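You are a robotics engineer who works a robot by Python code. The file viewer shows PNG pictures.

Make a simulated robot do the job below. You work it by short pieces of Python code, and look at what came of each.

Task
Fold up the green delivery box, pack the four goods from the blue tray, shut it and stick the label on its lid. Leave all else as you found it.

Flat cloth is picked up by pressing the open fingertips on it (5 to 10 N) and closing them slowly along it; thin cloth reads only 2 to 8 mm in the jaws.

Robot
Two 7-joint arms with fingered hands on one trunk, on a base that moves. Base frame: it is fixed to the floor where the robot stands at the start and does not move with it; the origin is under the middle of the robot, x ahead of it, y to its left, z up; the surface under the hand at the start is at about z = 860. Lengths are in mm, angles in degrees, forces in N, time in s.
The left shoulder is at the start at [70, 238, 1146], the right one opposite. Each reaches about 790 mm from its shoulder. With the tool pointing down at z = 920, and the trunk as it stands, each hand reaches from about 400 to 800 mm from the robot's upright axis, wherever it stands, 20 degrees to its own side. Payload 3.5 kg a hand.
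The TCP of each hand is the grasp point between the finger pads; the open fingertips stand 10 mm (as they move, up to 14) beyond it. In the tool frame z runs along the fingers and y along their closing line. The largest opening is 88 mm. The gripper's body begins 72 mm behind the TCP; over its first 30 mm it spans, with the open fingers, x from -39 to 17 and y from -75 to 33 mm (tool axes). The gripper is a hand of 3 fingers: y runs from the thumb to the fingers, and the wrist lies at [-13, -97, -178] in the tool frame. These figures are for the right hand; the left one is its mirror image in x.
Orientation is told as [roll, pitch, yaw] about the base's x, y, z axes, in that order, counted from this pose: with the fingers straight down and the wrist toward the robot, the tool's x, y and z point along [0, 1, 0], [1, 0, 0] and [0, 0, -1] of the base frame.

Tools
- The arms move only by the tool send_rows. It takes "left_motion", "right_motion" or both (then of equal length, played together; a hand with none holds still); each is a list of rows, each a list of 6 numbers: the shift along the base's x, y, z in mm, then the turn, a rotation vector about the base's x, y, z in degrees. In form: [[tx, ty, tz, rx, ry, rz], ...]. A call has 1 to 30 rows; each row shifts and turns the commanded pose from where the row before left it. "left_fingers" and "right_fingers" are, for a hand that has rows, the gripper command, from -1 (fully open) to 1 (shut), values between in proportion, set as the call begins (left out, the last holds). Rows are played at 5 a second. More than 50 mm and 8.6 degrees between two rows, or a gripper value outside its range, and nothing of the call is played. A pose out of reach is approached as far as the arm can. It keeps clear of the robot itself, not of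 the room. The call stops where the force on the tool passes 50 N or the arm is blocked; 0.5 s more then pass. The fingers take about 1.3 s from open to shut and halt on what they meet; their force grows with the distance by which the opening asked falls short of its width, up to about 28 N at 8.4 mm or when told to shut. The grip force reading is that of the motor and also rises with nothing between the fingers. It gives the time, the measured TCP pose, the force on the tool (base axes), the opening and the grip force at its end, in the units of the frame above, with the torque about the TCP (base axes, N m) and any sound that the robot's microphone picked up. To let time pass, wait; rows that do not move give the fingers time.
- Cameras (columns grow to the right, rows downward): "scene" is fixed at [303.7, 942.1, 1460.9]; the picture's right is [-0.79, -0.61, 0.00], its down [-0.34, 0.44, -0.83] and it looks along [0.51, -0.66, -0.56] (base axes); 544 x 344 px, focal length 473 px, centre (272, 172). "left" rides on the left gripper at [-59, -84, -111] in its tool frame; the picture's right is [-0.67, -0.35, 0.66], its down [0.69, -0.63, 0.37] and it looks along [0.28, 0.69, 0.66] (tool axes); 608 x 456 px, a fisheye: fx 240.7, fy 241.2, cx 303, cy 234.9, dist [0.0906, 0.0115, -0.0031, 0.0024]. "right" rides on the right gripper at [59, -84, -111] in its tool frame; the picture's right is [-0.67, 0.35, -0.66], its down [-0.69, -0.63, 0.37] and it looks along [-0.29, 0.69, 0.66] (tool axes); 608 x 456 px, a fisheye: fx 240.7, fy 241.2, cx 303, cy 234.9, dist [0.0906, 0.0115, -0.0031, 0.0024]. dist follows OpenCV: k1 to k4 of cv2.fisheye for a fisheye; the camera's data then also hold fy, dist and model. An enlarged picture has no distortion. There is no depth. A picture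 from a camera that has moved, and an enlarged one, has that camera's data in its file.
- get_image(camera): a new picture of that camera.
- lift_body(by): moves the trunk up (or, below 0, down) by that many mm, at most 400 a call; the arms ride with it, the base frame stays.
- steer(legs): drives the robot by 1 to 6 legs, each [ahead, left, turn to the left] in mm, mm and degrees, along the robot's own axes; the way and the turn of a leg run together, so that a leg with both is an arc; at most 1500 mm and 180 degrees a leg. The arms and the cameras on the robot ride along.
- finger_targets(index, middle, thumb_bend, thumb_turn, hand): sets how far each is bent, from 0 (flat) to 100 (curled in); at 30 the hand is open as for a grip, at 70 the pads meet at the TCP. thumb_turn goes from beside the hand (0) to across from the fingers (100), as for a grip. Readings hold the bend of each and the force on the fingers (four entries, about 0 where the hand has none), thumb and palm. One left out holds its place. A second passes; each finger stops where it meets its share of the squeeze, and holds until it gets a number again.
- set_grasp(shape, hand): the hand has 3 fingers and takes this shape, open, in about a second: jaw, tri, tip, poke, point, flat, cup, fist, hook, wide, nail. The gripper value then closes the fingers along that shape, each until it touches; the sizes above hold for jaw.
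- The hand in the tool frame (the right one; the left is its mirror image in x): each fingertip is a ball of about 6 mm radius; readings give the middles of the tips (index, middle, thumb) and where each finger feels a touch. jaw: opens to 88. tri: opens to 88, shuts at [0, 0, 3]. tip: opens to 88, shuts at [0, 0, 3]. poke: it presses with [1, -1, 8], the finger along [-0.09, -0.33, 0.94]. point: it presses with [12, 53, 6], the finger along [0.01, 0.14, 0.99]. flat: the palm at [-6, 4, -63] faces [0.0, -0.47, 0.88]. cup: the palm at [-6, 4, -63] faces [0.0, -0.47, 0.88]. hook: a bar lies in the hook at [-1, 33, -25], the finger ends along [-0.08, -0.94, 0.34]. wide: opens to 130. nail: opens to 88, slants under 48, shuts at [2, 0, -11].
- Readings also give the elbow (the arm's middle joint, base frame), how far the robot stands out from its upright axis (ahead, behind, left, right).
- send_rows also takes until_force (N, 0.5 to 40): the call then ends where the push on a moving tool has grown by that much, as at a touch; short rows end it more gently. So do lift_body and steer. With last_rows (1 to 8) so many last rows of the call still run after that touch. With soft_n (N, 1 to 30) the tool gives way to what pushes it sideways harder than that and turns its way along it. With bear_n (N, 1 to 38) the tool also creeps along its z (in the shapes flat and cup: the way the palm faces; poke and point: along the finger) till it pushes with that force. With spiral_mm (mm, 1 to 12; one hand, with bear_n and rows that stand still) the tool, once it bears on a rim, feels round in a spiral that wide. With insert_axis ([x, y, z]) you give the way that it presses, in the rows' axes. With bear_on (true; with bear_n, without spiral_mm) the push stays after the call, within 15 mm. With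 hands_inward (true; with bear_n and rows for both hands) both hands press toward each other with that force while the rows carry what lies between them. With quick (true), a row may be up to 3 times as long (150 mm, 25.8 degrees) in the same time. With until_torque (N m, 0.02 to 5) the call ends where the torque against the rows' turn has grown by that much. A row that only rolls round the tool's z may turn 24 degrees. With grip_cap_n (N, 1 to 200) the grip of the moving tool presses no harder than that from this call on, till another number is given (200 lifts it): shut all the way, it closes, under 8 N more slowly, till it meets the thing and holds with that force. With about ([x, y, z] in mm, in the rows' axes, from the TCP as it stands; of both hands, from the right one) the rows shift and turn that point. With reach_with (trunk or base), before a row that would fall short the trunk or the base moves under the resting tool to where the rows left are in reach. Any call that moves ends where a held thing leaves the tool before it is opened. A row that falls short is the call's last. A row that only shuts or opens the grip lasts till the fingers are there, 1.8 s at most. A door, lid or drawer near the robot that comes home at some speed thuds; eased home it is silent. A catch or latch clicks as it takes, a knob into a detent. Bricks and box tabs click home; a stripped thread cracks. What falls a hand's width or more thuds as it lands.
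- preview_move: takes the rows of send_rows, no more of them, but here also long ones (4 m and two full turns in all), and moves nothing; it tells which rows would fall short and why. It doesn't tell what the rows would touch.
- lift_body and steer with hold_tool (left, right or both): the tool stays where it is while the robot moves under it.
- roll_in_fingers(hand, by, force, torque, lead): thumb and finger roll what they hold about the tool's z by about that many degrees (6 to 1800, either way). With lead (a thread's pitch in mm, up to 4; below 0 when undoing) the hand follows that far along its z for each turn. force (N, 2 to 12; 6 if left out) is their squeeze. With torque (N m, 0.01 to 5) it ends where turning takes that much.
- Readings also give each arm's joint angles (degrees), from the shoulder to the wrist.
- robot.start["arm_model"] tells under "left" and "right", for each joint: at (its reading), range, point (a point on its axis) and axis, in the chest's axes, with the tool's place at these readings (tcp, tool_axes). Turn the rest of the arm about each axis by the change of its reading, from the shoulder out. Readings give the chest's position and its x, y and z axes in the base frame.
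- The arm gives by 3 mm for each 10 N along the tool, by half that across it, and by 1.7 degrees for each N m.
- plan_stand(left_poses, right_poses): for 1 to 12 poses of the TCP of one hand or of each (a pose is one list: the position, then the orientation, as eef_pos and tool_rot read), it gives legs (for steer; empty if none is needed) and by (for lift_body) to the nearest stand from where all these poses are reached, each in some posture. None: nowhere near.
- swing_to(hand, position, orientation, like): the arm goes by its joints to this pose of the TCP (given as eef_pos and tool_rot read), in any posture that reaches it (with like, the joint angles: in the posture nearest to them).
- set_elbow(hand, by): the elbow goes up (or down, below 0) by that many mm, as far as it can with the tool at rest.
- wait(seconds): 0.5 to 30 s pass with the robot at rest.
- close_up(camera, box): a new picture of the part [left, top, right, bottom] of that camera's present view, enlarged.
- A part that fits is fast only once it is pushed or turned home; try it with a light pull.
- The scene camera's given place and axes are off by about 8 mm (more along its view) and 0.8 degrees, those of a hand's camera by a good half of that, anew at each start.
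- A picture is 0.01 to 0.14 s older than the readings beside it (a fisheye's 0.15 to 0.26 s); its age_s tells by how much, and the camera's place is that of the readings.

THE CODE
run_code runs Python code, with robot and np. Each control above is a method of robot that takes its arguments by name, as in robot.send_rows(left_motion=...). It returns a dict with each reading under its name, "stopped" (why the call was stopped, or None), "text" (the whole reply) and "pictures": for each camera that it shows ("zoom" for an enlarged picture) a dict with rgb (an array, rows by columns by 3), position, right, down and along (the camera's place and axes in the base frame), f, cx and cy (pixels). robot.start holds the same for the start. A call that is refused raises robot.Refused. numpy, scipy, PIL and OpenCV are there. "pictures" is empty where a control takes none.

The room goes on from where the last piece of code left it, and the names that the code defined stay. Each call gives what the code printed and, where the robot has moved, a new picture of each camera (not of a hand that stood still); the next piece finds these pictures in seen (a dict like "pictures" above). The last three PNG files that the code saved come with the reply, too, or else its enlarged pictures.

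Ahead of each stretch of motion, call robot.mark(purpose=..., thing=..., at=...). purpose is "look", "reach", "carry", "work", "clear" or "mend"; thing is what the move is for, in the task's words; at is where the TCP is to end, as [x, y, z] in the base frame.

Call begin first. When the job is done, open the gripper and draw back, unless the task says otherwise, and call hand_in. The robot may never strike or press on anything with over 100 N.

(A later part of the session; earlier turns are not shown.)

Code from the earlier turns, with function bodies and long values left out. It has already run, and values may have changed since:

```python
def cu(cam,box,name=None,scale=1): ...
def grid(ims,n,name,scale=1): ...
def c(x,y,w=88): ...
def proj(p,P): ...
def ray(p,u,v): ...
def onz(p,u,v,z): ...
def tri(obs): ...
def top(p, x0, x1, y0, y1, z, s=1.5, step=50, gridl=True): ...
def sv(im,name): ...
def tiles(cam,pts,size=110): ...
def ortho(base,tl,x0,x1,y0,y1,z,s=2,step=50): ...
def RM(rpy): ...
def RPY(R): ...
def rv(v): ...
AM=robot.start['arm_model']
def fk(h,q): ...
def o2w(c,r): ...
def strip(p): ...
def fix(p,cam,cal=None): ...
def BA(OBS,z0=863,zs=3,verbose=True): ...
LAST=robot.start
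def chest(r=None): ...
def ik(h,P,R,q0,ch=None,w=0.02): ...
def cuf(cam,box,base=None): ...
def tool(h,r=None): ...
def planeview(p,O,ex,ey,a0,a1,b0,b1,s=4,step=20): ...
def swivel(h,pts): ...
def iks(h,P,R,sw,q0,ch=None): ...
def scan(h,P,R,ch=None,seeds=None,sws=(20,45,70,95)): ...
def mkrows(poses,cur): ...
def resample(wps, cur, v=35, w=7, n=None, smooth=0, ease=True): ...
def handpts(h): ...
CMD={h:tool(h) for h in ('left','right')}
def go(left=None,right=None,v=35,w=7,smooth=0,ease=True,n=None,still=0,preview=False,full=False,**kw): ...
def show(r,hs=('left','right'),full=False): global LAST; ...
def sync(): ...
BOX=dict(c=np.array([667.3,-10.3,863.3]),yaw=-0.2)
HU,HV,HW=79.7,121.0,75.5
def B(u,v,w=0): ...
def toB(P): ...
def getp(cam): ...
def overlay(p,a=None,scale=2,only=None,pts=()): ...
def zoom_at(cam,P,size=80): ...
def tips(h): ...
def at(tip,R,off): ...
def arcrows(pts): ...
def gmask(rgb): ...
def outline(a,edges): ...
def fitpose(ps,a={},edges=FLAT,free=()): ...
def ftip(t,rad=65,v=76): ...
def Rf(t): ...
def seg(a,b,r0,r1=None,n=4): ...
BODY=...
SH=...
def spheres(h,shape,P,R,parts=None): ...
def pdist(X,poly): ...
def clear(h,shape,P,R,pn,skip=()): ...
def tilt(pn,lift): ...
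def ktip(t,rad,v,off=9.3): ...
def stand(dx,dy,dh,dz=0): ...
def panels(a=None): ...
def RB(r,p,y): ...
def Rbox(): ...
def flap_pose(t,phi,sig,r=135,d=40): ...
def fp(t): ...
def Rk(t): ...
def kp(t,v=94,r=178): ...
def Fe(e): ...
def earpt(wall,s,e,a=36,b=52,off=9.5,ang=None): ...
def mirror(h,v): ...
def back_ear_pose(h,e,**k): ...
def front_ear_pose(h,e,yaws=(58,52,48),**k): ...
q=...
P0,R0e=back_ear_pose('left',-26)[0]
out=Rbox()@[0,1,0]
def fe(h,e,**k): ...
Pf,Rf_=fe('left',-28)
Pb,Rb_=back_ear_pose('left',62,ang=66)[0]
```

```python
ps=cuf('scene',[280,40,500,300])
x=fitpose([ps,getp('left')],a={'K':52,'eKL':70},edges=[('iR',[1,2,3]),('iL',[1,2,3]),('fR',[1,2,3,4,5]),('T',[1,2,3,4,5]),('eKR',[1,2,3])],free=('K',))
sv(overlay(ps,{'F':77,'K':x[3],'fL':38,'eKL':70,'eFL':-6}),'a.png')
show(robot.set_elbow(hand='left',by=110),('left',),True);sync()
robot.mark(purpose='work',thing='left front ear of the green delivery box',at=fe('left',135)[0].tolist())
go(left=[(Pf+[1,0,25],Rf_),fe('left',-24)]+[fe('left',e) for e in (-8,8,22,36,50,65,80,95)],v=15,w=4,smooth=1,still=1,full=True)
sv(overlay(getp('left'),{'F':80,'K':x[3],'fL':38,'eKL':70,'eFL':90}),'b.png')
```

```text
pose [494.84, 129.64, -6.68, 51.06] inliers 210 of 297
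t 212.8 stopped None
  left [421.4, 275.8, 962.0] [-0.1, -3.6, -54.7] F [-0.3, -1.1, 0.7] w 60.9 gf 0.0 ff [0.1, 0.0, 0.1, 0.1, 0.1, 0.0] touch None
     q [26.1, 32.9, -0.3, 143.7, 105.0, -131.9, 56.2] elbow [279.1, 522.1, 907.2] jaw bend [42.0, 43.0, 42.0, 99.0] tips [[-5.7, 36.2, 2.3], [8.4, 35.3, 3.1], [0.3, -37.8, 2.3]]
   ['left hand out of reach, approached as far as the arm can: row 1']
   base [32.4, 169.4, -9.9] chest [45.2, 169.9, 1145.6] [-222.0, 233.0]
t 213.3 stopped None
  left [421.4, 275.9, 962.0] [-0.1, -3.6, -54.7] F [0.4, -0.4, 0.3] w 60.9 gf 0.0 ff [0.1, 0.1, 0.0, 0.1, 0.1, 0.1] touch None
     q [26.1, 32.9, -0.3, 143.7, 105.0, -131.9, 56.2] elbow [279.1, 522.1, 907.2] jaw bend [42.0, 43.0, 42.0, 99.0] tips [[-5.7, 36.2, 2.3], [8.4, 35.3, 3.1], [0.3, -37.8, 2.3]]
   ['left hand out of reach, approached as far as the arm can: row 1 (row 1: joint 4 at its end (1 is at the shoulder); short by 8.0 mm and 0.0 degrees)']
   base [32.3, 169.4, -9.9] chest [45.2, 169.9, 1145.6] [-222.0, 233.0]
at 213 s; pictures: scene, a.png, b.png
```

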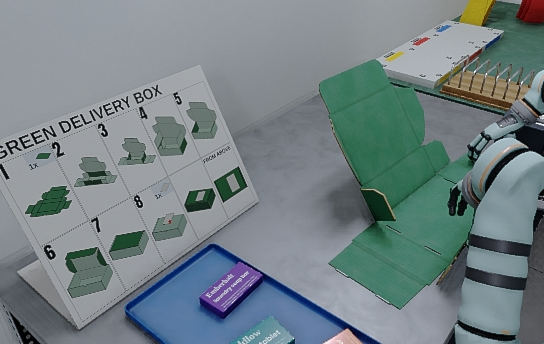

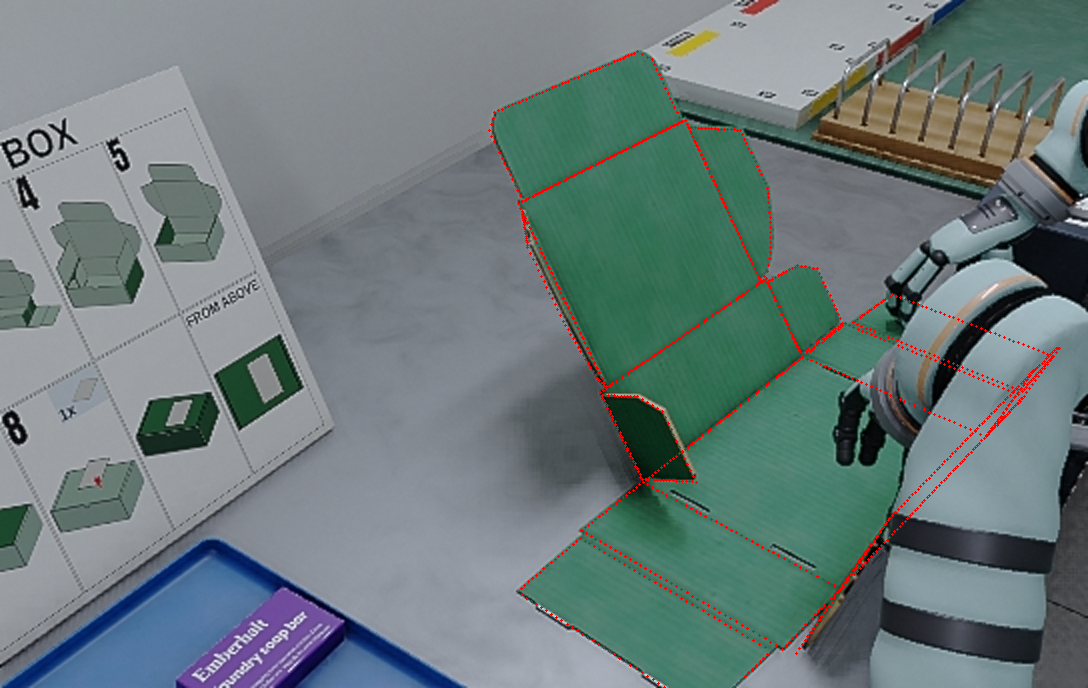

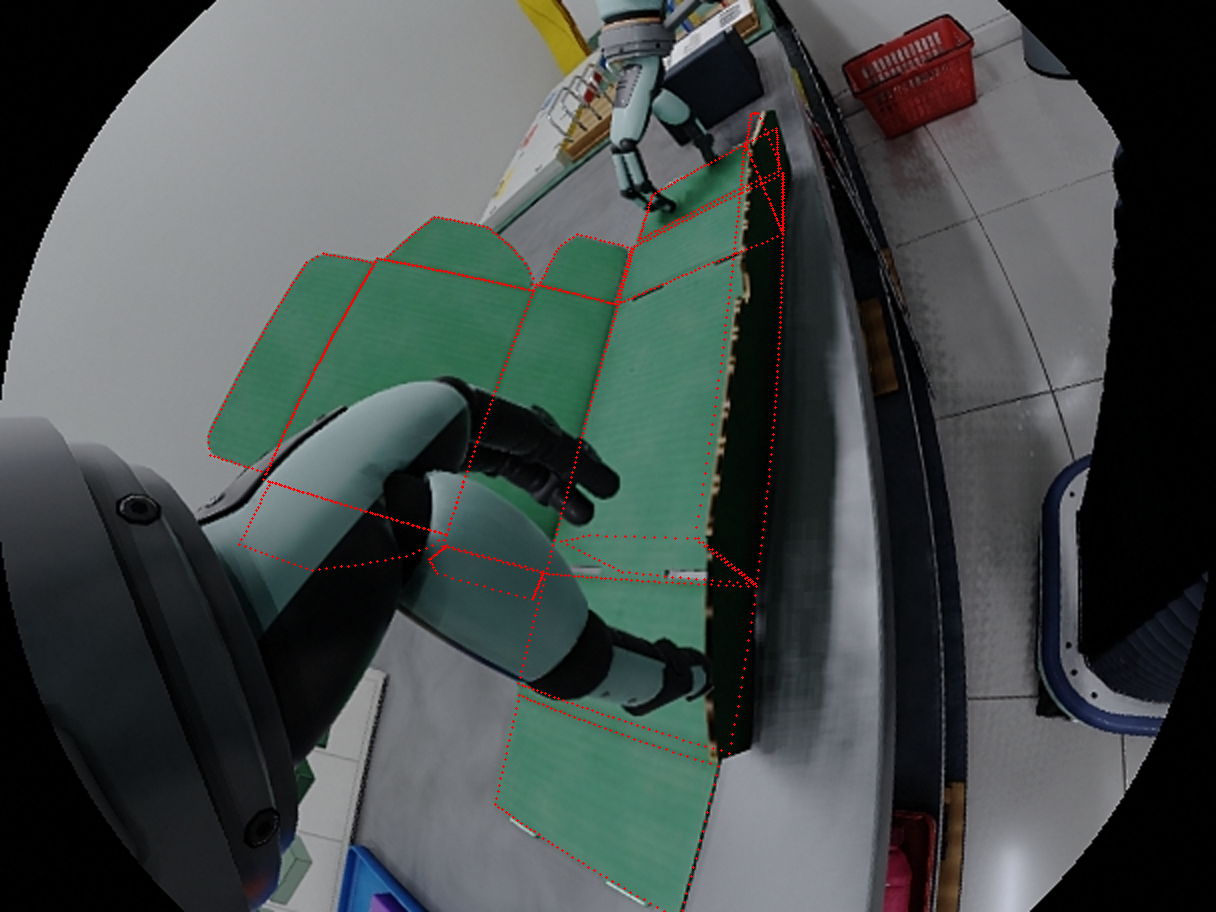

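```python
robot.mark(purpose='reach',thing='left front ear of the green delivery box',at=fe('left',-24)[0].tolist())
show(robot.steer(legs=[[-26,-36,10]],hold_tool='both'),full=True)
show(robot.set_elbow(hand='left',by=100),('left',),True);sync()
ps=cuf('scene',[280,40,544,330])
x=fitpose([ps,getp('left'),getp('right')],a={'K':52,'eKL':70},edges=[('iR',[1,2,3]),('iL',[1,2,3]),('fR',[1,2,3,4,5]),('T',[1,2,3,4,5]),('eKR',[1,2,3])],free=('K',))
print([toB(t) for t in tips('left')])
```

```text
t 215.4 stopped None
  left [423.1, 278.2, 962.2] [-0.1, -3.8, -54.9] F [0.0, -1.2, -0.8] w 60.9 gf 0.0 ff [0.1, 0.0, 0.0, 0.1, 0.0, 0.0] touch None
     q [34.7, 25.8, -3.5, 129.3, 104.0, -131.4, 42.6] elbow [228.9, 485.7, 913.5] jaw bend [42.0, 43.0, 42.0, 99.0] tips [[-5.7, 36.2, 2.3], [8.4, 35.3, 3.1], [0.3, -37.8, 2.3]]
  right [479.6, -119.6, 872.5] [-0.3, -0.4, 38.2] F [0.9, -0.1, 26.9] w 50.0 gf 0.1 ff [0.1, 11.7, 0.0, 0.1, 15.6, 0.0] touch [None, [-6.9, 31.3, 10.0], [3.8, -37.2, 8.8]]
     q [41.4, 76.6, -43.6, 115.2, 84.5, -53.9, 24.5] elbow [193.6, -371.3, 1093.0] jaw bend [47.0, 48.0, 47.0, 100.0] tips [[5.0, 31.6, 3.9], [-8.6, 30.3, 3.1], [0.4, -32.1, 1.9]]
   base [0.8, 138.4, -0.0] chest [16.2, 139.4, 1145.6] [-223.0, 232.0]
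t 216.5 stopped None
  left [422.8, 278.4, 962.0] [0.0, -3.7, -54.9] F [0.2, -0.7, -0.1] w 60.9 gf 0.0 ff [0.0, 0.1, 0.0, 0.0, 0.1, 0.0] touch None
     q [40.8, 53.3, -21.1, 129.8, 96.7, -93.6, 36.4] elbow [234.3, 591.1, 1003.4] jaw bend [42.0, 43.0, 42.0, 99.0] tips [[-5.7, 36.2, 2.3], [8.4, 35.3, 3.1], [0.3, -37.8, 2.3]]
   base [0.9, 138.5, -0.0] chest [16.2, 139.6, 1145.2] [-223.0, 232.0]
pose [494.93, 127.3, -6.45, 51.39] inliers 312 of 426
[array([-68.9, 111.1,  98.7]), array([-58.9, 121.1,  97.9]), array([-113.3,  170.4,   94. ])]
at 217 s; pictures: scene, 460_zoom.png
```

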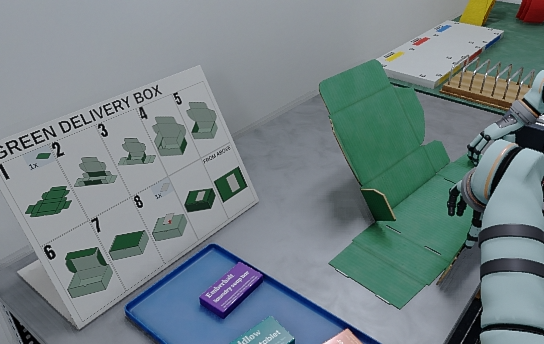

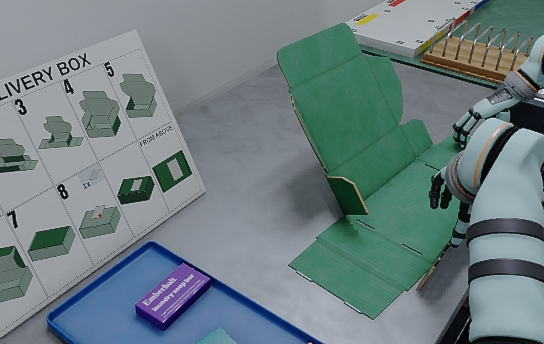

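```python
robot.mark(purpose='work',thing='left front ear of the green delivery box',at=fe('left',135)[0].tolist())
Pf,Rf_=fe('left',-28)
go(left=[(Pf+[1,0,40],Rf_),(Pf+[2,0,10],Rf_),fe('left',-22)]+[fe('left',e) for e in (-8,8,22,36,50,65,80,95)],v=15,w=4,smooth=1,still=1,full=True)
sv(overlay(getp('left'),{'F':80,'K':51,'fL':38,'eKL':70,'eFL':90}),'a.png')
```

```text
t 219.7 stopped None
  left [489.5, 224.1, 920.8] [-0.2, -5.6, -56.3] F [0.1, 1.2, -0.2] w 58.6 gf 0.1 ff [0.0, 0.1, 0.0, 0.0, 1.0, 0.0] touch [None, None, [-3.2, -31.5, 2.1]]
     q [45.5, 38.7, -27.6, 112.4, 85.9, -89.6, 25.5] elbow [269.6, 525.9, 971.7] jaw bend [42.0, 43.0, 44.0, 100.0] tips [[-5.7, 36.2, 2.3], [8.4, 35.3, 3.1], [0.8, -36.0, 1.4]]
   base [0.9, 138.5, -0.0] chest [16.0, 139.7, 1146.0] [-223.0, 232.0]
at 220 s; pictures: scene, left, a.png
```

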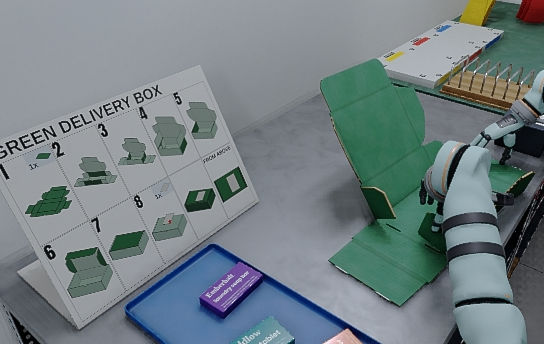

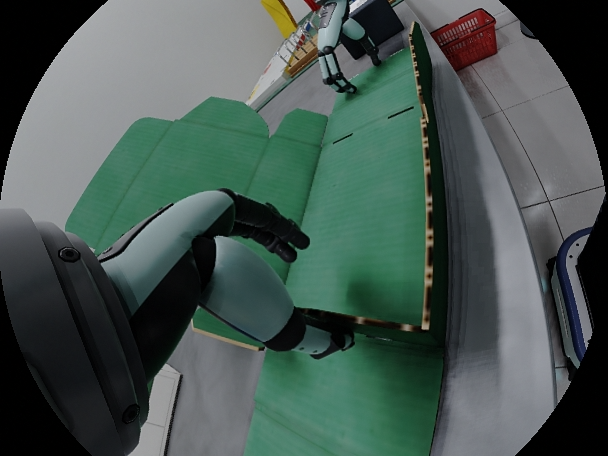

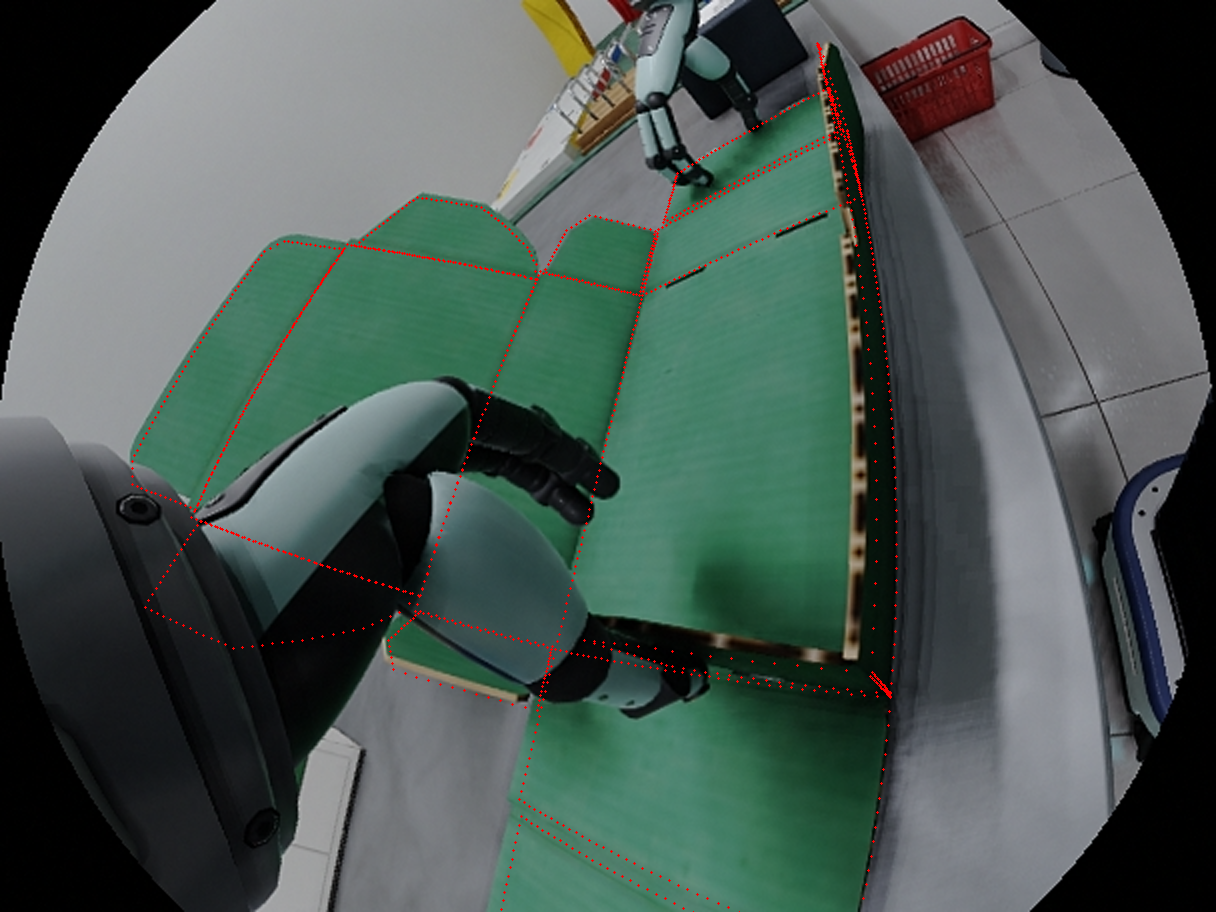

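```python
go(left=[fe('left',e,ang=a) for e,a in ((108,80),(120,76),(131,72),(140,69))],v=9,w=4,ease=False,until_force=4)
robot.mark(purpose='reach',thing='front wall of the green delivery box',at=B(-92,24,50).tolist())
Pb,Rb_=fe('left',70,ang=72);Rp=RB(0,-6,0)
go(left=[fe('left',e,ang=72) for e in (120,98,78)]+[(Pb+[0,0,22],Rb_),(Pb+[-12,-12,52],RB(0,-5,-40)),(B(-88,36,108),RB(0,-6,-8)),(B(-96,24,92),Rp),(B(-94,24,52),Rp)],v=24,w=7,smooth=1,still=1,full=True)
sv(overlay(getp('left'),{'F':70,'K':51,'fL':38,'eKL':70,'eFL':70}),'a.png');sv(overlay(getp('right'),{'F':70,'K':51,'fL':38,'eKL':70,'eFL':70,'eFR':-6}),'b.png')
```

```text
t 222.7 stopped None
  left [468.5, 191.6, 920.3] [-0.2, -6.2, -54.8] F [1.2, -0.1, 0.7] w 57.9 gf 0.1 ff [0.1, 0.0, 0.1, 0.1, 0.6, 0.0] touch [None, None, [-6.3, -35.2, 4.2]]
t 226.1 stopped None
  left [405.9, 162.9, 913.4] [0.0, -5.9, -6.6] F [-0.2, 0.4, -0.6] w 60.7 gf 0.0 ff [0.0, 0.0, 0.1, 0.0, 0.0, 0.0] touch None
     q [60.8, 31.2, -60.6, 131.2, 73.1, -137.0, 132.1] elbow [322.1, 461.1, 999.3] jaw bend [42.0, 43.0, 42.0, 99.0] tips [[-5.7, 36.2, 2.3], [8.4, 35.3, 3.1], [-0.9, -35.5, 2.6]]
   base [0.9, 138.5, -0.0] chest [15.6, 139.6, 1145.6] [-223.0, 232.0]
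at 226 s; pictures: scene, left, a.png, b.png
```

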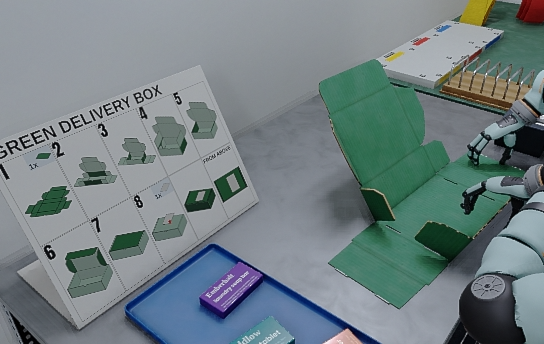

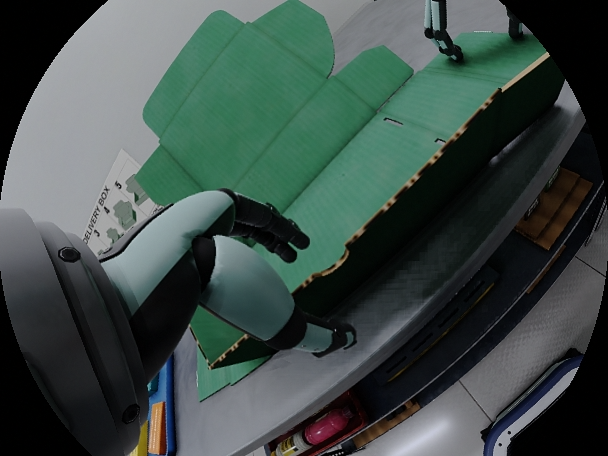

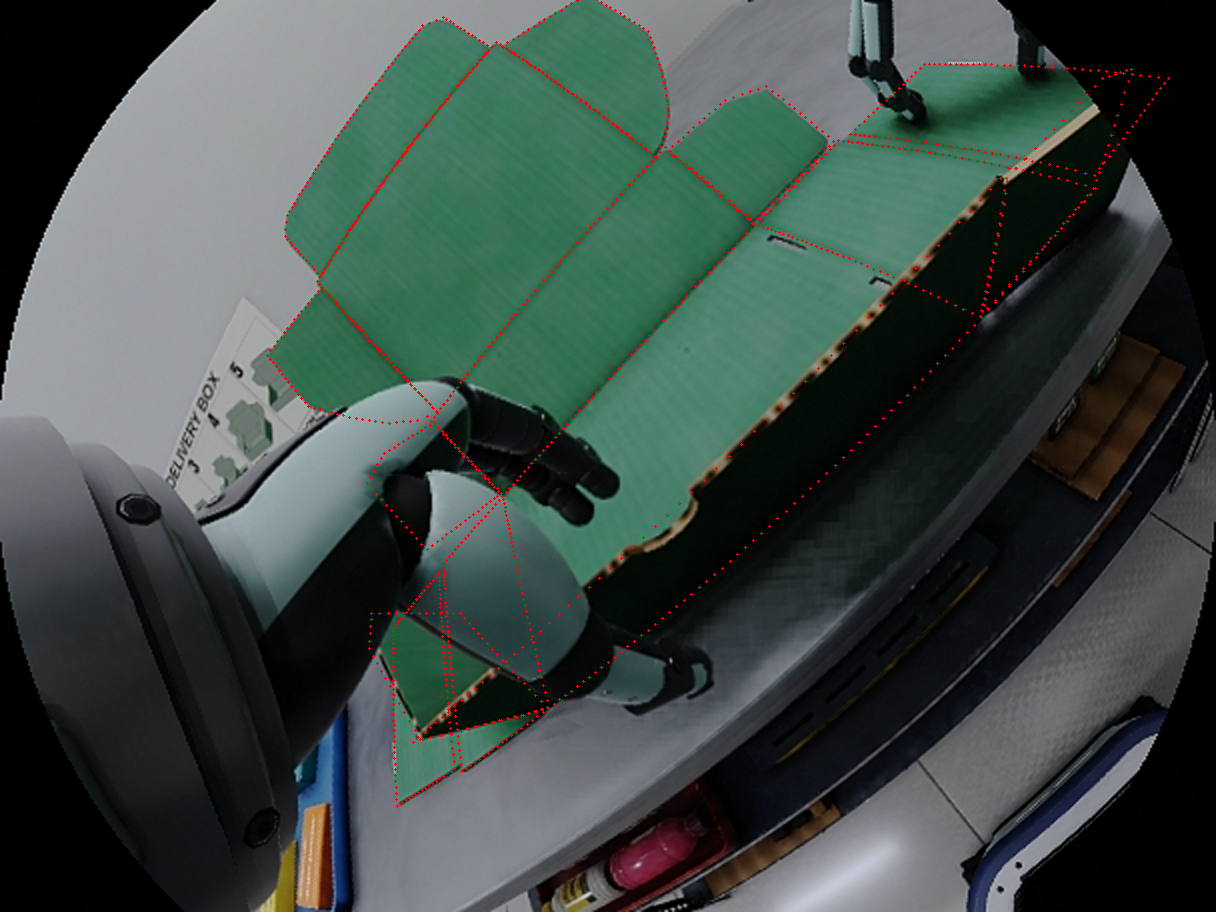

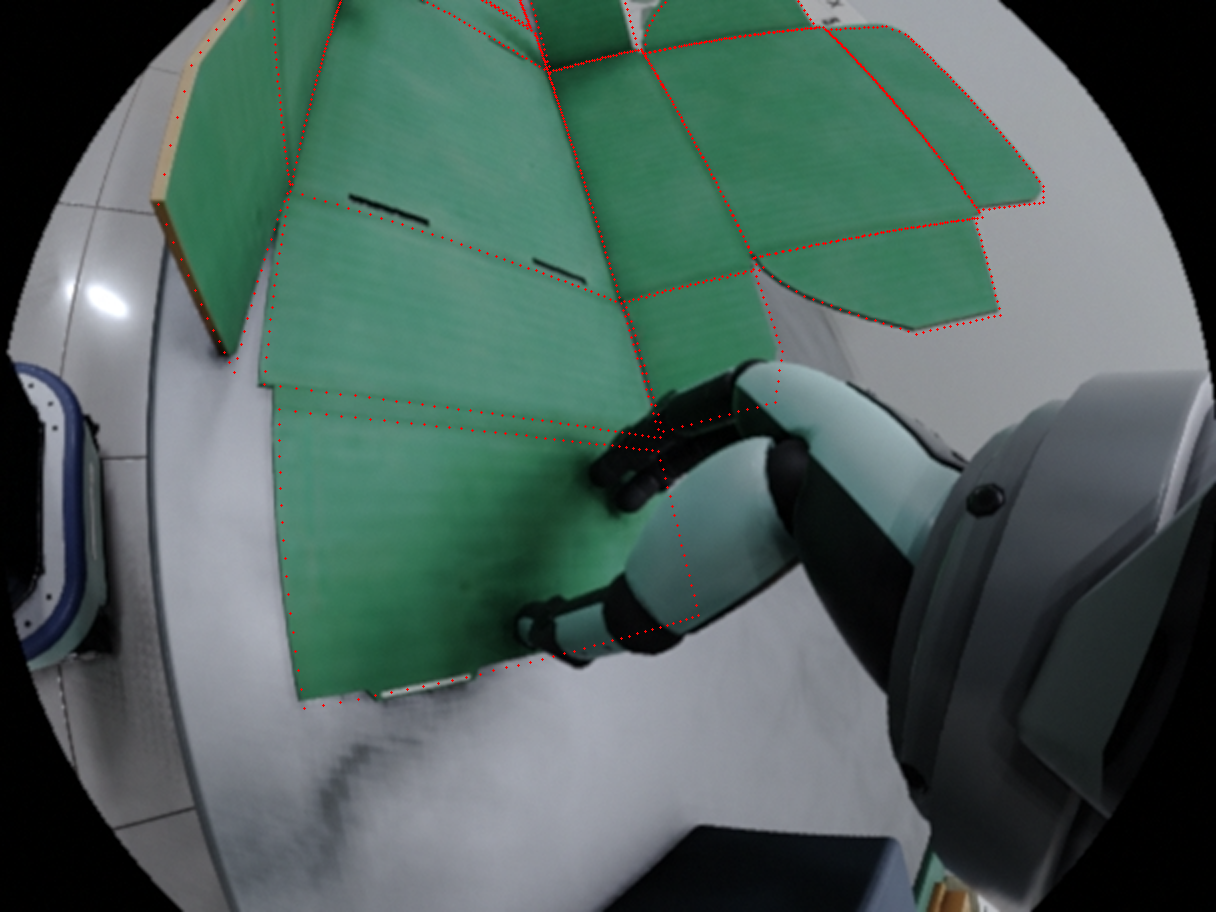

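```python
names=['go','at','arcrows','RB','B','toB','tool','tips','sync','show','getp','cuf','zoom_at','panels','overlay','fitpose','clear','iks','earpt','back_ear_pose','fe','ftip','ktip','flap_pose','mirror','stand','chest','sv','planeview','tri','onz']
ps=getp('scene');pl=getp('left');pr=getp('right')
A=dict(F=70,K=51,eFL=70,eKL=70,eFR=-6,eKR=0,fL=38)
sv(overlay(ps,None,2),'s.png');sv(overlay(pl,None,2),'l.png');sv(overlay(pr,None,2),'r.png')
```

```text
at 226 s; pictures: s.png, l.png, r.png
```

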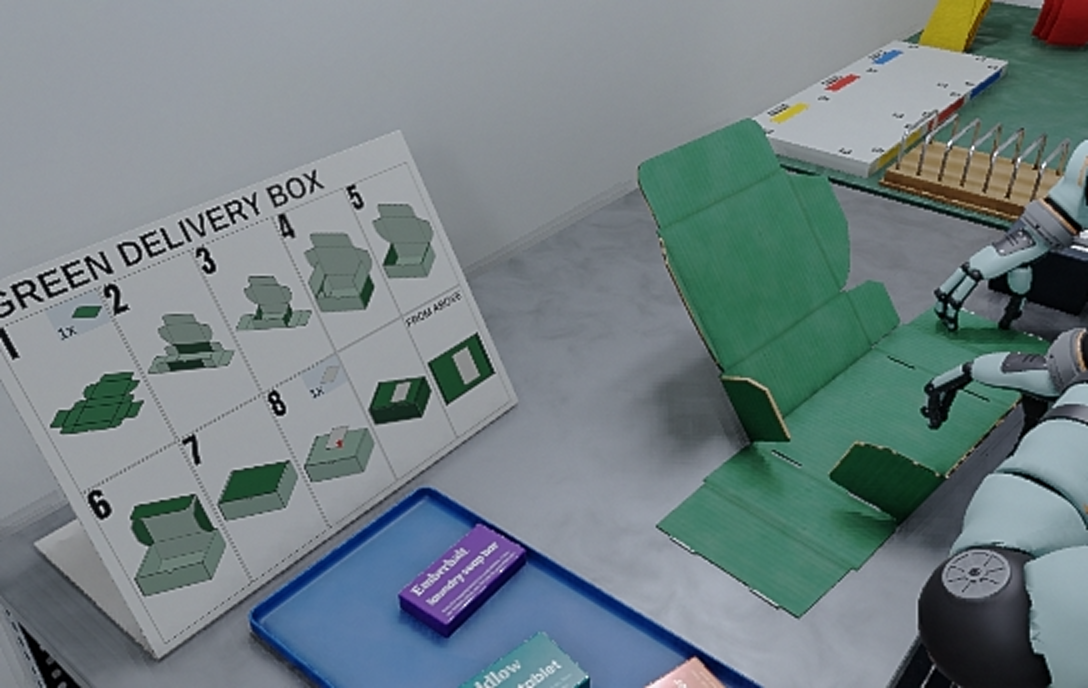

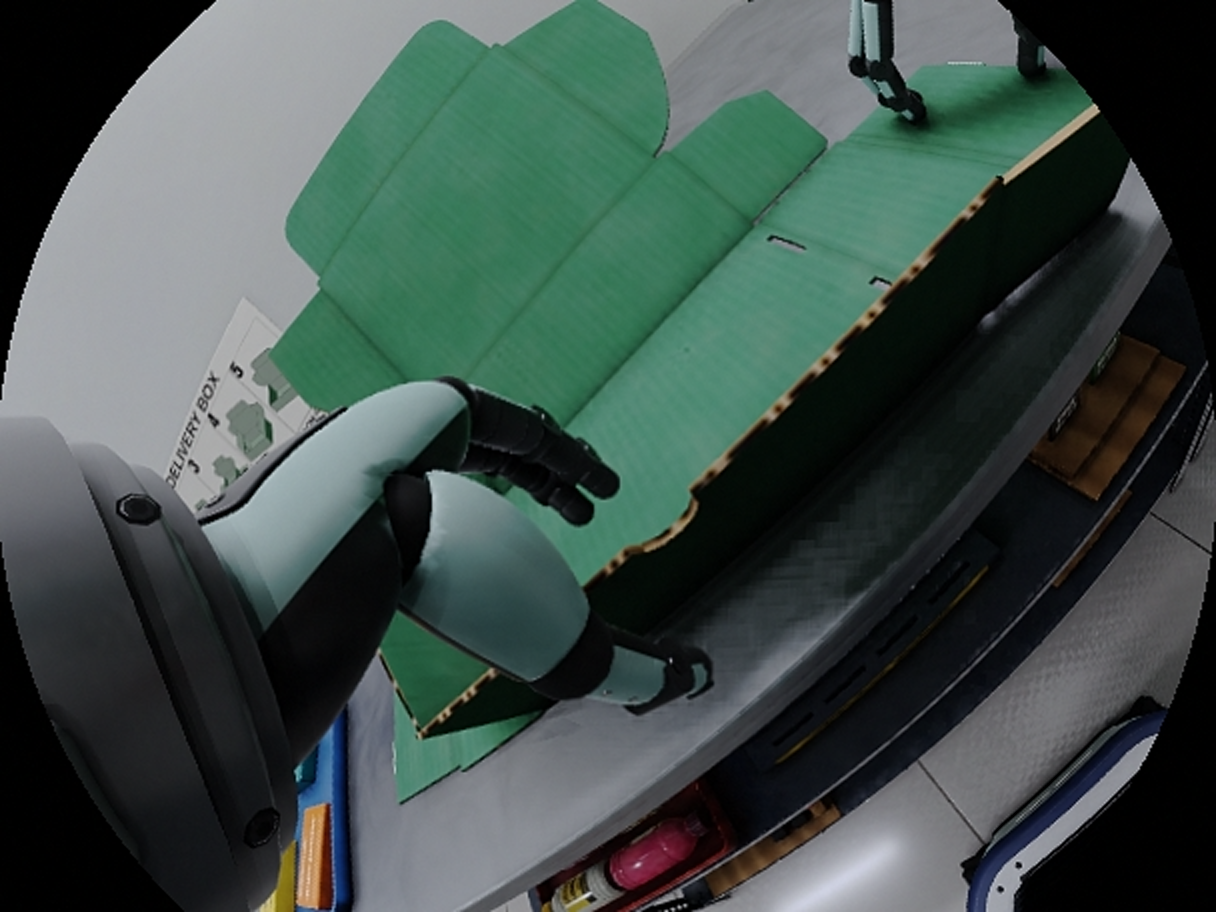

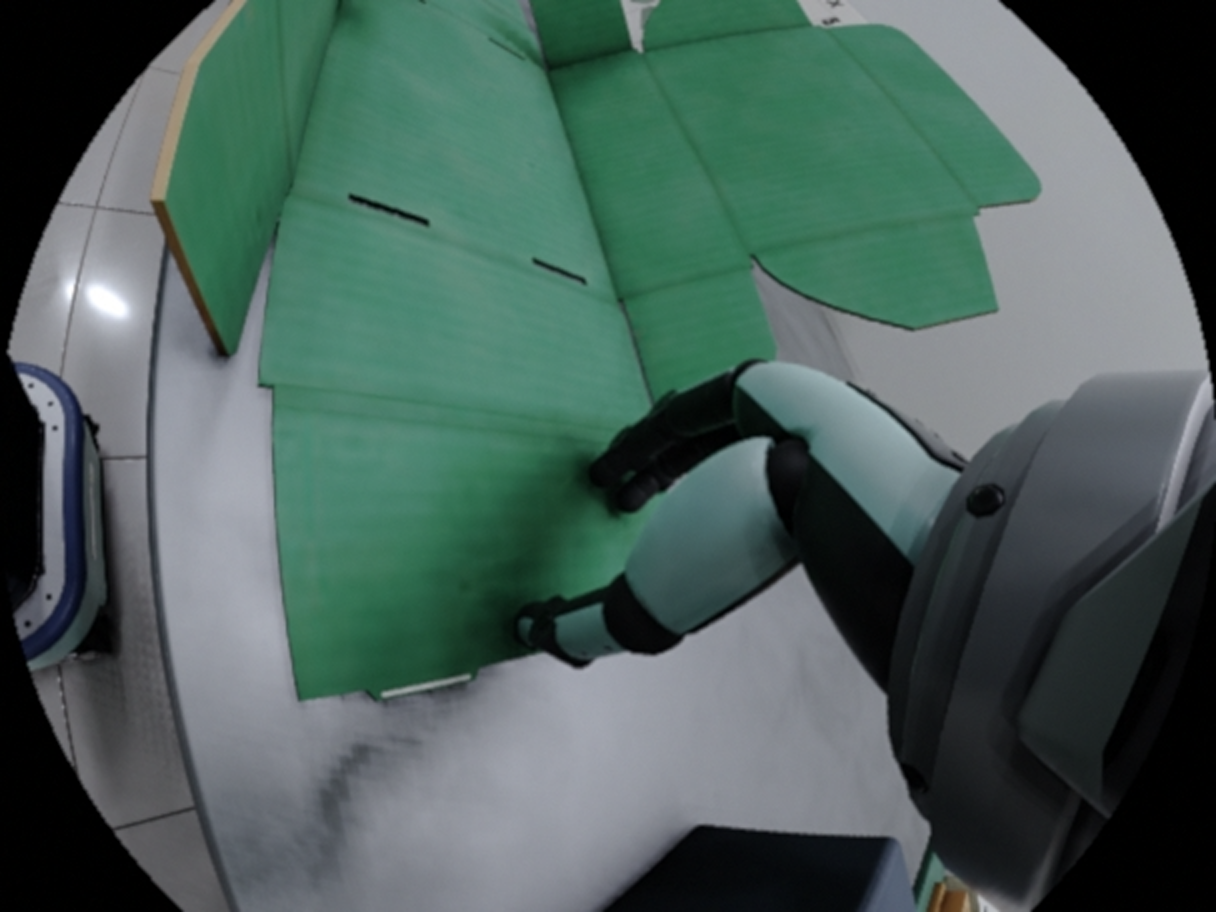

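```python
np.set_printoptions(precision=1,suppress=True,linewidth=160)
print({k:{kk:np.array(vv).round(0).tolist() for kk,vv in v.items()} for k,v in SH.items() if k=='jaw'})
print(np.array(BODY))
r=robot.wait if False else None
show(LAST,full=True)
print(CMD['left'][0],RPY(CMD['left'][1]),CMD['right'][0],RPY(CMD['right'][1]))
x=fitpose([ps,pr],a=A,edges=[('iR',[1,2,3]),('iL',[1,2,3]),('fR',[1,2,3,4,5]),('T',[1,2,3,4,5])],free=('K',))
```

```text
{'jaw': {'mid': [[-12.0, 25.0, -66.0, 8.0], [-11.0, 35.0, -56.0, 8.0], [-11.0, 44.0, -45.0, 8.0], [-10.0, 54.0, -35.0, 8.0], [-10.0, 54.0, -35.0, 8.0], [-10.0, 53.0, -22.0, 7.0], [-9.0, 51.0, -10.0, 7.0], [-9.0, 50.0, 3.0, 6.0]], 'idx': [[8.0, 22.0, -66.0, 8.0], [7.0, 32.0, -55.0, 8.0], [7.0, 42.0, -44.0, 8.0], [6.0, 52.0, -33.0, 8.0], [6.0, 52.0, -33.0, 8.0], [6.0, 51.0, -21.0, 7.0], [5.0, 50.0, -10.0, 7.0], [5.0, 49.0, 2.0, 6.0]], 'th': [[0.0, -27.0, -72.0, 11.0], [0.0, -30.0, -63.0, 11.0], [0.0, -34.0, -54.0, 11.0], [0.0, -37.0, -45.0, 11.0], [0.0, -37.0, -45.0, 8.0], [0.0, -41.0, -30.0, 7.0], [0.0, -46.0, -14.0, 7.0], [0.0, -50.0, 1.0, 6.0]]}}
[[ -13.   -97.  -178.    38. ]
 [ -13.   -78.  -153.    38. ]
 [ -13.   -60.  -128.    36. ]
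 [ -13.   -45.  -108.    34. ]
 [  59.   -84.  -111.    13. ]
 [  65.  -100.  -127.    15. ]
 [  35.   -68.  -112.     7. ]
 [ -22.   -30.   -88.    12. ]
 [ -19.3  -11.7  -81.3   12. ]
 [ -16.7    6.7  -74.7   12. ]
 [ -14.    25.   -68.    12. ]
 [   3.   -30.   -88.    12. ]
 [   3.7  -12.7  -81.3   12. ]
 [   4.3    4.7  -74.7   12. ]
 [   5.    22.   -68.    12. ]]
t 226.1 stopped None
  left [405.9, 162.9, 913.4] [0.0, -5.9, -6.6] F [-0.2, 0.4, -0.6] w 60.7 gf 0.0 ff [0.0, 0.0, 0.1, 0.0, 0.0, 0.0] touch None
     q [60.8, 31.2, -60.6, 131.2, 73.1, -137.0, 132.1] elbow [322.1, 461.1, 999.3] jaw bend [42.0, 43.0, 42.0, 99.0] tips [[-5.7, 36.2, 2.3], [8.4, 35.3, 3.1], [-0.9, -35.5, 2.6]]
  right [477.6, -118.7, 872.8] [-0.1, -0.4, 38.3] F [0.9, -0.2, 27.3] w 50.2 gf 0.0 ff [0.0, 8.7, 0.0, 0.1, 18.6, 0.0] touch [None, [-7.9, 32.0, 9.3], [3.3, -36.9, 9.3]]
     q [41.3, 76.7, -43.6, 115.1, 84.7, -53.8, 24.2] elbow [188.9, -372.1, 1091.2] jaw bend [47.0, 47.0, 47.0, 100.0] tips [[5.0, 31.6, 3.9], [-8.8, 31.8, 2.4], [0.0, -32.3, 2.4]]
   base [0.9, 138.5, -0.0] chest [15.6, 139.6, 1145.6] [-223.0, 232.0]
[404.2 161.7 915.3] [ 0.  -6.  -6.4] [ 479.2 -119.9  872.6] [-0.3 -0.1 38.3]
pose [494.75, 128.17, -6.64, 50.93] inliers 160 of 245
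at 226 s; pictures: none, as the robot has not moved
```

```python
print(AM['left']['range'],AM['right']['range'])
BOX0={'c':BOX['c'].copy(),'yaw':float(BOX['yaw'])}
PL,RL=tool('left');pB=toB(PL);print(pB)
BOX['c']=np.array([480.,127.,863.3]);BOX['yaw']=-14.
tgtL=(B(*pB),RB(0,-8,0));print(tgtL[0])
go(left=[tgtL],preview=True)
print(iks('left',*tgtL,swivel('left',fk('left',np.array(LAST['left_joint angles']))[2]@chest()[1].T+chest()[0]),LAST['left_joint angles'])[:2])
for e in (-45,-35,-26,-10,0,20,45,70,100,141):
    ang=np.interp(e,[-10,0,20,50,141],[51,56,70,72,60])
    (P,R),K=back_ear_pose('right',e,ang=ang)
    print(e,round(K),toB(P),clear('right','jaw',P,R,panels(dict(A,F=75,K=K,eKR=max(e,0)))))
BOX.update(c=BOX0['c'].copy(),yaw=BOX0['yaw'])
```

```text
[[-66.0, 170.0], [-23.0, 147.0], [-147.0, 147.0], [2.0, 144.0], [-164.0, 164.0], [-164.0, 164.0], [-172.0, 172.0]] [[-66.0, 170.0], [-23.0, 147.0], [-147.0, 147.0], [2.0, 144.0], [-164.0, 164.0], [-164.0, 164.0], [-172.0, 172.0]]
[-92.3  24.2  50.1]
[396.3 172.8 913.4]
2 rows: every row is in reach
left fingertips at the last pose, as now bent (base frame): [[430.0, 159.0, 916.0], [433.0, 173.0, 916.0], [362.0, 180.0, 906.0]]
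(array([  57.3,   35.4,  -59.7,  135.1,   64.2, -125.8,  118.2]), np.float64(1.2648405786780148e-12))
-45 51 [  88.1 -157.1    8.2] {'mid': ('table', -4), 'idx': ('eKR', -4), 'th': ('sR', 5), 'body': ('eKR', 3)}
-35 51 [  83.5 -164.2   11.9] {'mid': ('table', -1), 'idx': ('eKR', -4), 'th': ('sR', 8), 'body': ('eKR', 9)}
-26 51 [  78.6 -169.6   15.8] {'mid': ('eKR', -2), 'idx': ('eKR', -8), 'th': ('sR', 12), 'body': ('eKR', 16)}
-10 51 [  68.6 -176.6   24. ] {'mid': ('eKR', -3), 'idx': ('eKR', -9), 'th': ('sR', 20), 'body': ('eKR', 28)}
0 56 [  59.6 -179.1   32.1] {'mid': ('eKR', -5), 'idx': ('eKR', -7), 'th': ('sR', 29), 'body': ('eKR', 35)}
20 70 [  36.8 -185.5   42.7] {'mid': ('eKR', 5), 'idx': ('eKR', -6), 'th': ('sR', 38), 'body': ('eKR', 31)}
45 72 [  17.1 -182.3   47.8] {'mid': ('eKR', 12), 'idx': ('eKR', -3), 'th': ('sR', 42), 'body': ('eKR', 31)}
70 69 [   5.1 -167.4   52.7] {'mid': ('eKR', 14), 'idx': ('eKR', -2), 'th': ('sR', 45), 'body': ('eKR', 31)}
100 65 [   2.9 -143.2   55.1] {'mid': ('eKR', 13), 'idx': ('eKR', 2), 'th': ('sR', 45), 'body': ('eKR', 38)}
141 60 [  20.8 -110.7   46.4] {'mid': ('eKR', 4), 'idx': ('eKR', 2), 'th': ('sR', 31), 'body': ('eKR', 56)}
at 226 s; pictures: scene
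```

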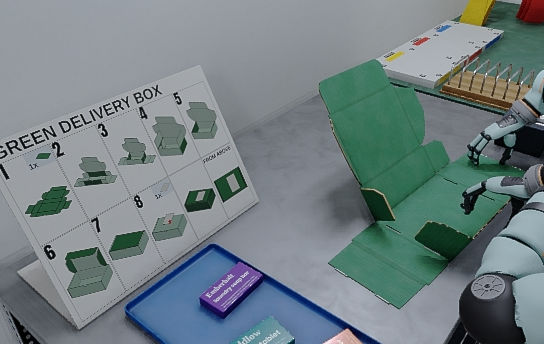

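```python
robot.mark(purpose='reach',thing='front wall of the green delivery box',at=[float(x) for x in tool('left')[0]])
r=show(robot.send_rows(left_motion=[[0.]*6]*2,left_fingers=1,grip_cap_n=22),full=True)
print(toB(tips('left')[0]),toB(tips('left')[1]),toB(tips('left')[2]))
```

```text
t 229.1 stopped None
  left [406.4, 163.0, 913.5] [-0.2, -6.2, -6.7] F [2.2, 0.7, 0.2] w 0.0 gf 22.2 ff [13.1, 9.3, 0.0, 0.0, 21.1, 0.0] touch [[-4.5, -1.6, 5.0], [11.1, -1.4, 4.9], [0.9, -4.5, 1.4]]
     q [60.8, 31.2, -60.6, 131.2, 72.9, -136.9, 132.0] elbow [322.1, 461.1, 999.3] jaw bend [71.0, 71.0, 67.0, 100.0] tips [[-5.5, 1.1, 2.5], [10.1, 1.7, 2.6], [0.3, -9.2, 1.9]]
  right [478.0, -118.7, 873.0] [-0.2, -0.4, 38.3] F [0.2, -0.6, 28.8] w 51.5 gf 0.0 ff [0.0, 9.4, 0.0, 0.0, 18.7, 0.0] touch [None, [-7.2, 30.9, 10.6], [4.4, -36.3, 9.9]]
     q [41.4, 76.7, -43.6, 115.2, 84.8, -54.0, 24.4] elbow [191.3, -372.3, 1092.8] jaw bend [47.0, 47.0, 45.0, 100.0] tips [[5.0, 31.6, 3.9], [-9.2, 31.1, 2.9], [0.0, -32.3, 2.4]]
   base [0.9, 138.5, -0.0] chest [16.0, 139.6, 1145.6] [-223.0, 232.0]
[-90.4  18.9  47.9] [-89.8  34.5  47.8] [-100.7   24.7   47.3]
at 229 s; pictures: scene, left
```

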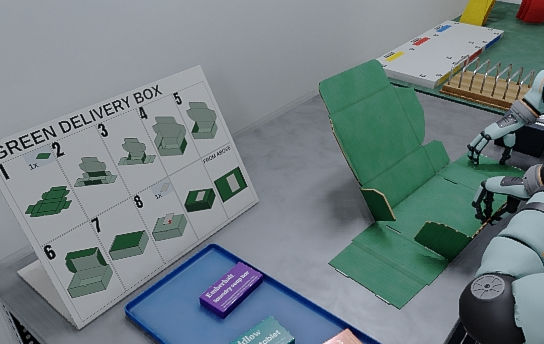

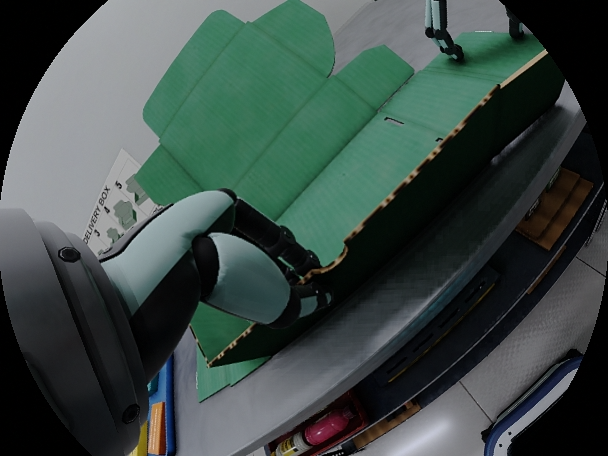

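```python
def play(left=None,right=None,preview=False,full=False,still=0,**kw):
    W={h:list(x) for h,x in (('left',left),('right',right)) if x is not None}
    N=max(len(x) for x in W.values())
    for h in W: W[h]=W[h]+[W[h][-1]]*(N-len(W[h]))
    a={h+'_motion':mkrows(W[h],CMD[h])+[[0.]*6]*still for h in W}
    if preview:
        r=robot.preview_move(**a);print(N,'rows:',r['text'][:700]);return r
    r=show(robot.send_rows(**a,**kw),tuple(W),full)
    for h in W:
        m=tool(h)
        if r['stopped'] or 'bear_n' in kw or 'soft_n' in kw or np.linalg.norm(m[0]-W[h][-1][0])>12: CMD[h]=m
        else: CMD[h]=W[h][-1]
    return r
CMD['left']=tool('left')
PL,RL=tool('left');pB=toB(PL);RLb=Rbox().T@RL
BOX0={'c':BOX['c'].copy(),'yaw':float(BOX['yaw'])}
PR,RR=tool('right');CMD['right']=(PR+[0,0,-4.],RR)
BOX['c']=np.array([480.,127.,863.3]);BOX['yaw']=-14.
Lp=[CMD['left']]*2+resample([(B(*pB),Rbox()@RLb)],CMD['left'],n=5)
(P0,R0),K=back_ear_pose('right',0,ang=56)
u0=toB(P0);print(u0)
E0=(B(u0[0]+32,u0[1],u0[2]+2),R0)
Rp=resample([(PR+[0,0,28],RR),(B(u0[0]+25,-232,38),RB(8,6,18)),(B(u0[0]+34,-208,35),R0),E0],CMD['right'],v=22,w=6,smooth=1)
for P,R in Rp: print(toB(P),clear('right','jaw',P,R,panels(dict(A,F=72))))
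play(left=Lp,right=Rp,preview=True)
```

```text
[  59.6 -179.1   32.1]
[  57.5 -238.9   19. ] {'mid': ('eKR', 2), 'idx': ('eKR', 0), 'th': ('iR', 10), 'body': ('eKR', 49)}
[  58.4 -238.7   32.3] {'mid': ('eKR', 3), 'idx': ('eKR', 8), 'th': ('iR', 23), 'body': ('eKR', 59)}
[  61.2 -237.9   37.7] {'mid': ('eKR', 5), 'idx': ('eKR', 6), 'th': ('iR', 30), 'body': ('eKR', 61)}
[  64.9 -237.    37.8] {'mid': ('eKR', 7), 'idx': ('eKR', 1), 'th': ('iR', 31), 'body': ('eKR', 59)}
[  68.6 -236.1   37.8] {'mid': ('eKR', 9), 'idx': ('eKR', -1), 'th': ('iR', 32), 'body': ('eKR', 57)}
[  72.4 -235.1   37.9] {'mid': ('eKR', 14), 'idx': ('eKR', 1), 'th': ('iR', 34), 'body': ('eKR', 55)}
[  76.1 -234.2   37.9] {'mid': ('eKR', 19), 'idx': ('eKR', 5), 'th': ('iR', 35), 'body': ('eKR', 54)}
[  79.8 -233.2   37.9] {'mid': ('table', 22), 'idx': ('eKR', 10), 'th': ('iR', 37), 'body': ('eKR', 53)}
[  83.7 -230.2   37.7] {'mid': ('table', 20), 'idx': ('eKR', 15), 'th': ('iR', 39), 'body': ('eKR', 53)}
[  88.2 -221.9   36.7] {'mid': ('table', 20), 'idx': ('eKR', 16), 'th': ('iR', 37), 'body': ('eKR', 49)}
[  91.6 -208.    35.4] {'mid': ('table', 23), 'idx': ('eKR', 16), 'th': ('iR', 32), 'body': ('fR', 41)}
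[  92.4 -192.    34.5] {'mid': ('eKR', 21), 'idx': ('eKR', 13), 'th': ('iR', 31), 'body': ('fR', 30)}
[  91.6 -179.1   34.1] {'mid': ('eKR', 18), 'idx': ('fR', 10), 'th': ('sR', 31), 'body': ('fR', 23)}
13 rows: every row is in reach
left fingertips at the last pose, as now bent (base frame): [[394.0, 166.0, 913.0], [399.0, 180.0, 913.0], [386.0, 173.0, 913.0]]
right fingertips at the last pose, as now bent (base frame): [[557.0, -65.0, 883.0], [556.0, -79.0, 881.0], [494.0, -67.0, 889.0]]
at 229 s; pictures: scene
```

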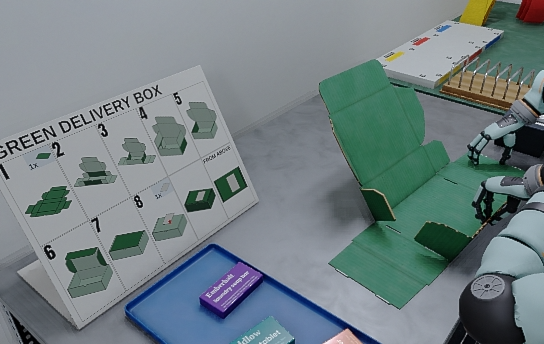

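```python
Rp=resample([(PR+[4,-3,24],RR),(B(90,-252,42),RB(8,6,24)),(B(u0[0]+34,-210,35),R0),E0],CMD['right'],v=24,w=7,smooth=1)
for P,R in Rp: print(toB(P),clear('right','jaw',P,R,panels(dict(A,F=72))))
robot.mark(purpose='reach',thing='right back ear of the green delivery box (left hand turns the blank toward the table edge)',at=[float(x) for x in E0[0]])
r=play(left=Lp,right=Rp,right_fingers=-1,full=True)
ps=getp('scene');pr=getp('right');pl=getp('left')
Bplan={'c':BOX['c'].copy(),'yaw':BOX['yaw']}
x=fitpose([ps,pr],a=dict(A,F=72),edges=[('iR',[1,2,3]),('iL',[1,2,3]),('fR',[1,2,3,4,5]),('T',[1,2,3,4,5])],free=('K',))
sv(overlay(ps,dict(A,F=72,K=x[3]),2),'s.png');sv(overlay(pr,dict(A,F=72,K=x[3]),2),'r.png')
```

```text
[  60.  -239.9   18.6] {'mid': ('eKR', 2), 'idx': ('eKR', -1), 'th': ('iR', 9), 'body': ('eKR', 48)}
[  63.8 -241.5   30.3] {'mid': ('eKR', 5), 'idx': ('eKR', 3), 'th': ('iR', 22), 'body': ('eKR', 56)}
[  68.7 -243.5   35.7] {'mid': ('eKR', 10), 'idx': ('eKR', 3), 'th': ('iR', 28), 'body': ('eKR', 59)}
[  73.8 -245.5   37.2] {'mid': ('eKR', 18), 'idx': ('eKR', 7), 'th': ('iR', 32), 'body': ('eKR', 59)}
[  79.  -247.6   38.7] {'mid': ('table', 26), 'idx': ('eKR', 13), 'th': ('iR', 35), 'body': ('eKR', 60)}
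[  84.1 -249.6   40.2] {'mid': ('table', 25), 'idx': ('eKR', 21), 'th': ('iR', 39), 'body': ('eKR', 63)}
[  88.5 -246.8   40.7] {'mid': ('table', 22), 'idx': ('eKR', 26), 'th': ('iR', 42), 'body': ('eKR', 63)}
[  91.4 -233.5   38.9] {'mid': ('table', 23), 'idx': ('eKR', 22), 'th': ('iR', 39), 'body': ('eKR', 56)}
[  92.7 -213.1   36.2] {'mid': ('table', 23), 'idx': ('eKR', 18), 'th': ('iR', 33), 'body': ('fR', 43)}
[  92.4 -193.5   34.6] {'mid': ('eKR', 21), 'idx': ('eKR', 14), 'th': ('iR', 31), 'body': ('fR', 31)}
[  91.6 -179.1   34.1] {'mid': ('eKR', 18), 'idx': ('fR', 10), 'th': ('sR', 31), 'body': ('fR', 23)}
t 231.7 stopped None
  left [395.4, 170.6, 915.3] [0.0, -6.2, -13.5] F [-0.5, 2.2, 2.9] w 0.0 gf 22.0 ff [15.8, 7.0, 0.1, 0.0, 22.8, 0.1] touch [[-5.7, -1.8, 3.2], [8.8, -3.8, 3.0], [-0.8, -6.2, 2.6]]
     q [59.1, 35.4, -59.8, 135.9, 69.2, -129.0, 122.2] elbow [316.6, 485.3, 996.9] jaw bend [70.0, 72.0, 67.0, 100.0] tips [[-5.5, 1.1, 2.5], [9.6, 0.0, 2.6], [-1.4, -9.5, 1.8]]
  right [525.9, -68.5, 888.0] [8.0, 6.1, -2.4] F [0.9, -1.6, 0.5] w 87.7 gf 0.0 ff [1.7, 0.0, 0.0, 0.0, 0.0, 0.1] touch [[10.9, 41.3, -18.6], None, None]
     q [58.5, 65.0, -54.0, 112.0, 75.6, -80.5, 90.3] elbow [260.4, -328.1, 1087.0] jaw bend [30.0, 30.0, 30.0, 97.0] tips [[3.5, 48.8, 2.0], [-9.2, 49.9, 4.3], [0.2, -50.2, 1.0]]
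   base [0.9, 138.5, -0.0] chest [19.7, 137.1, 1146.2] [-223.0, 232.0]
pose [481.21, 138.04, -4.99, 51.47] inliers 149 of 183
at 232 s; pictures: scene, right, left, s.png, r.png
```

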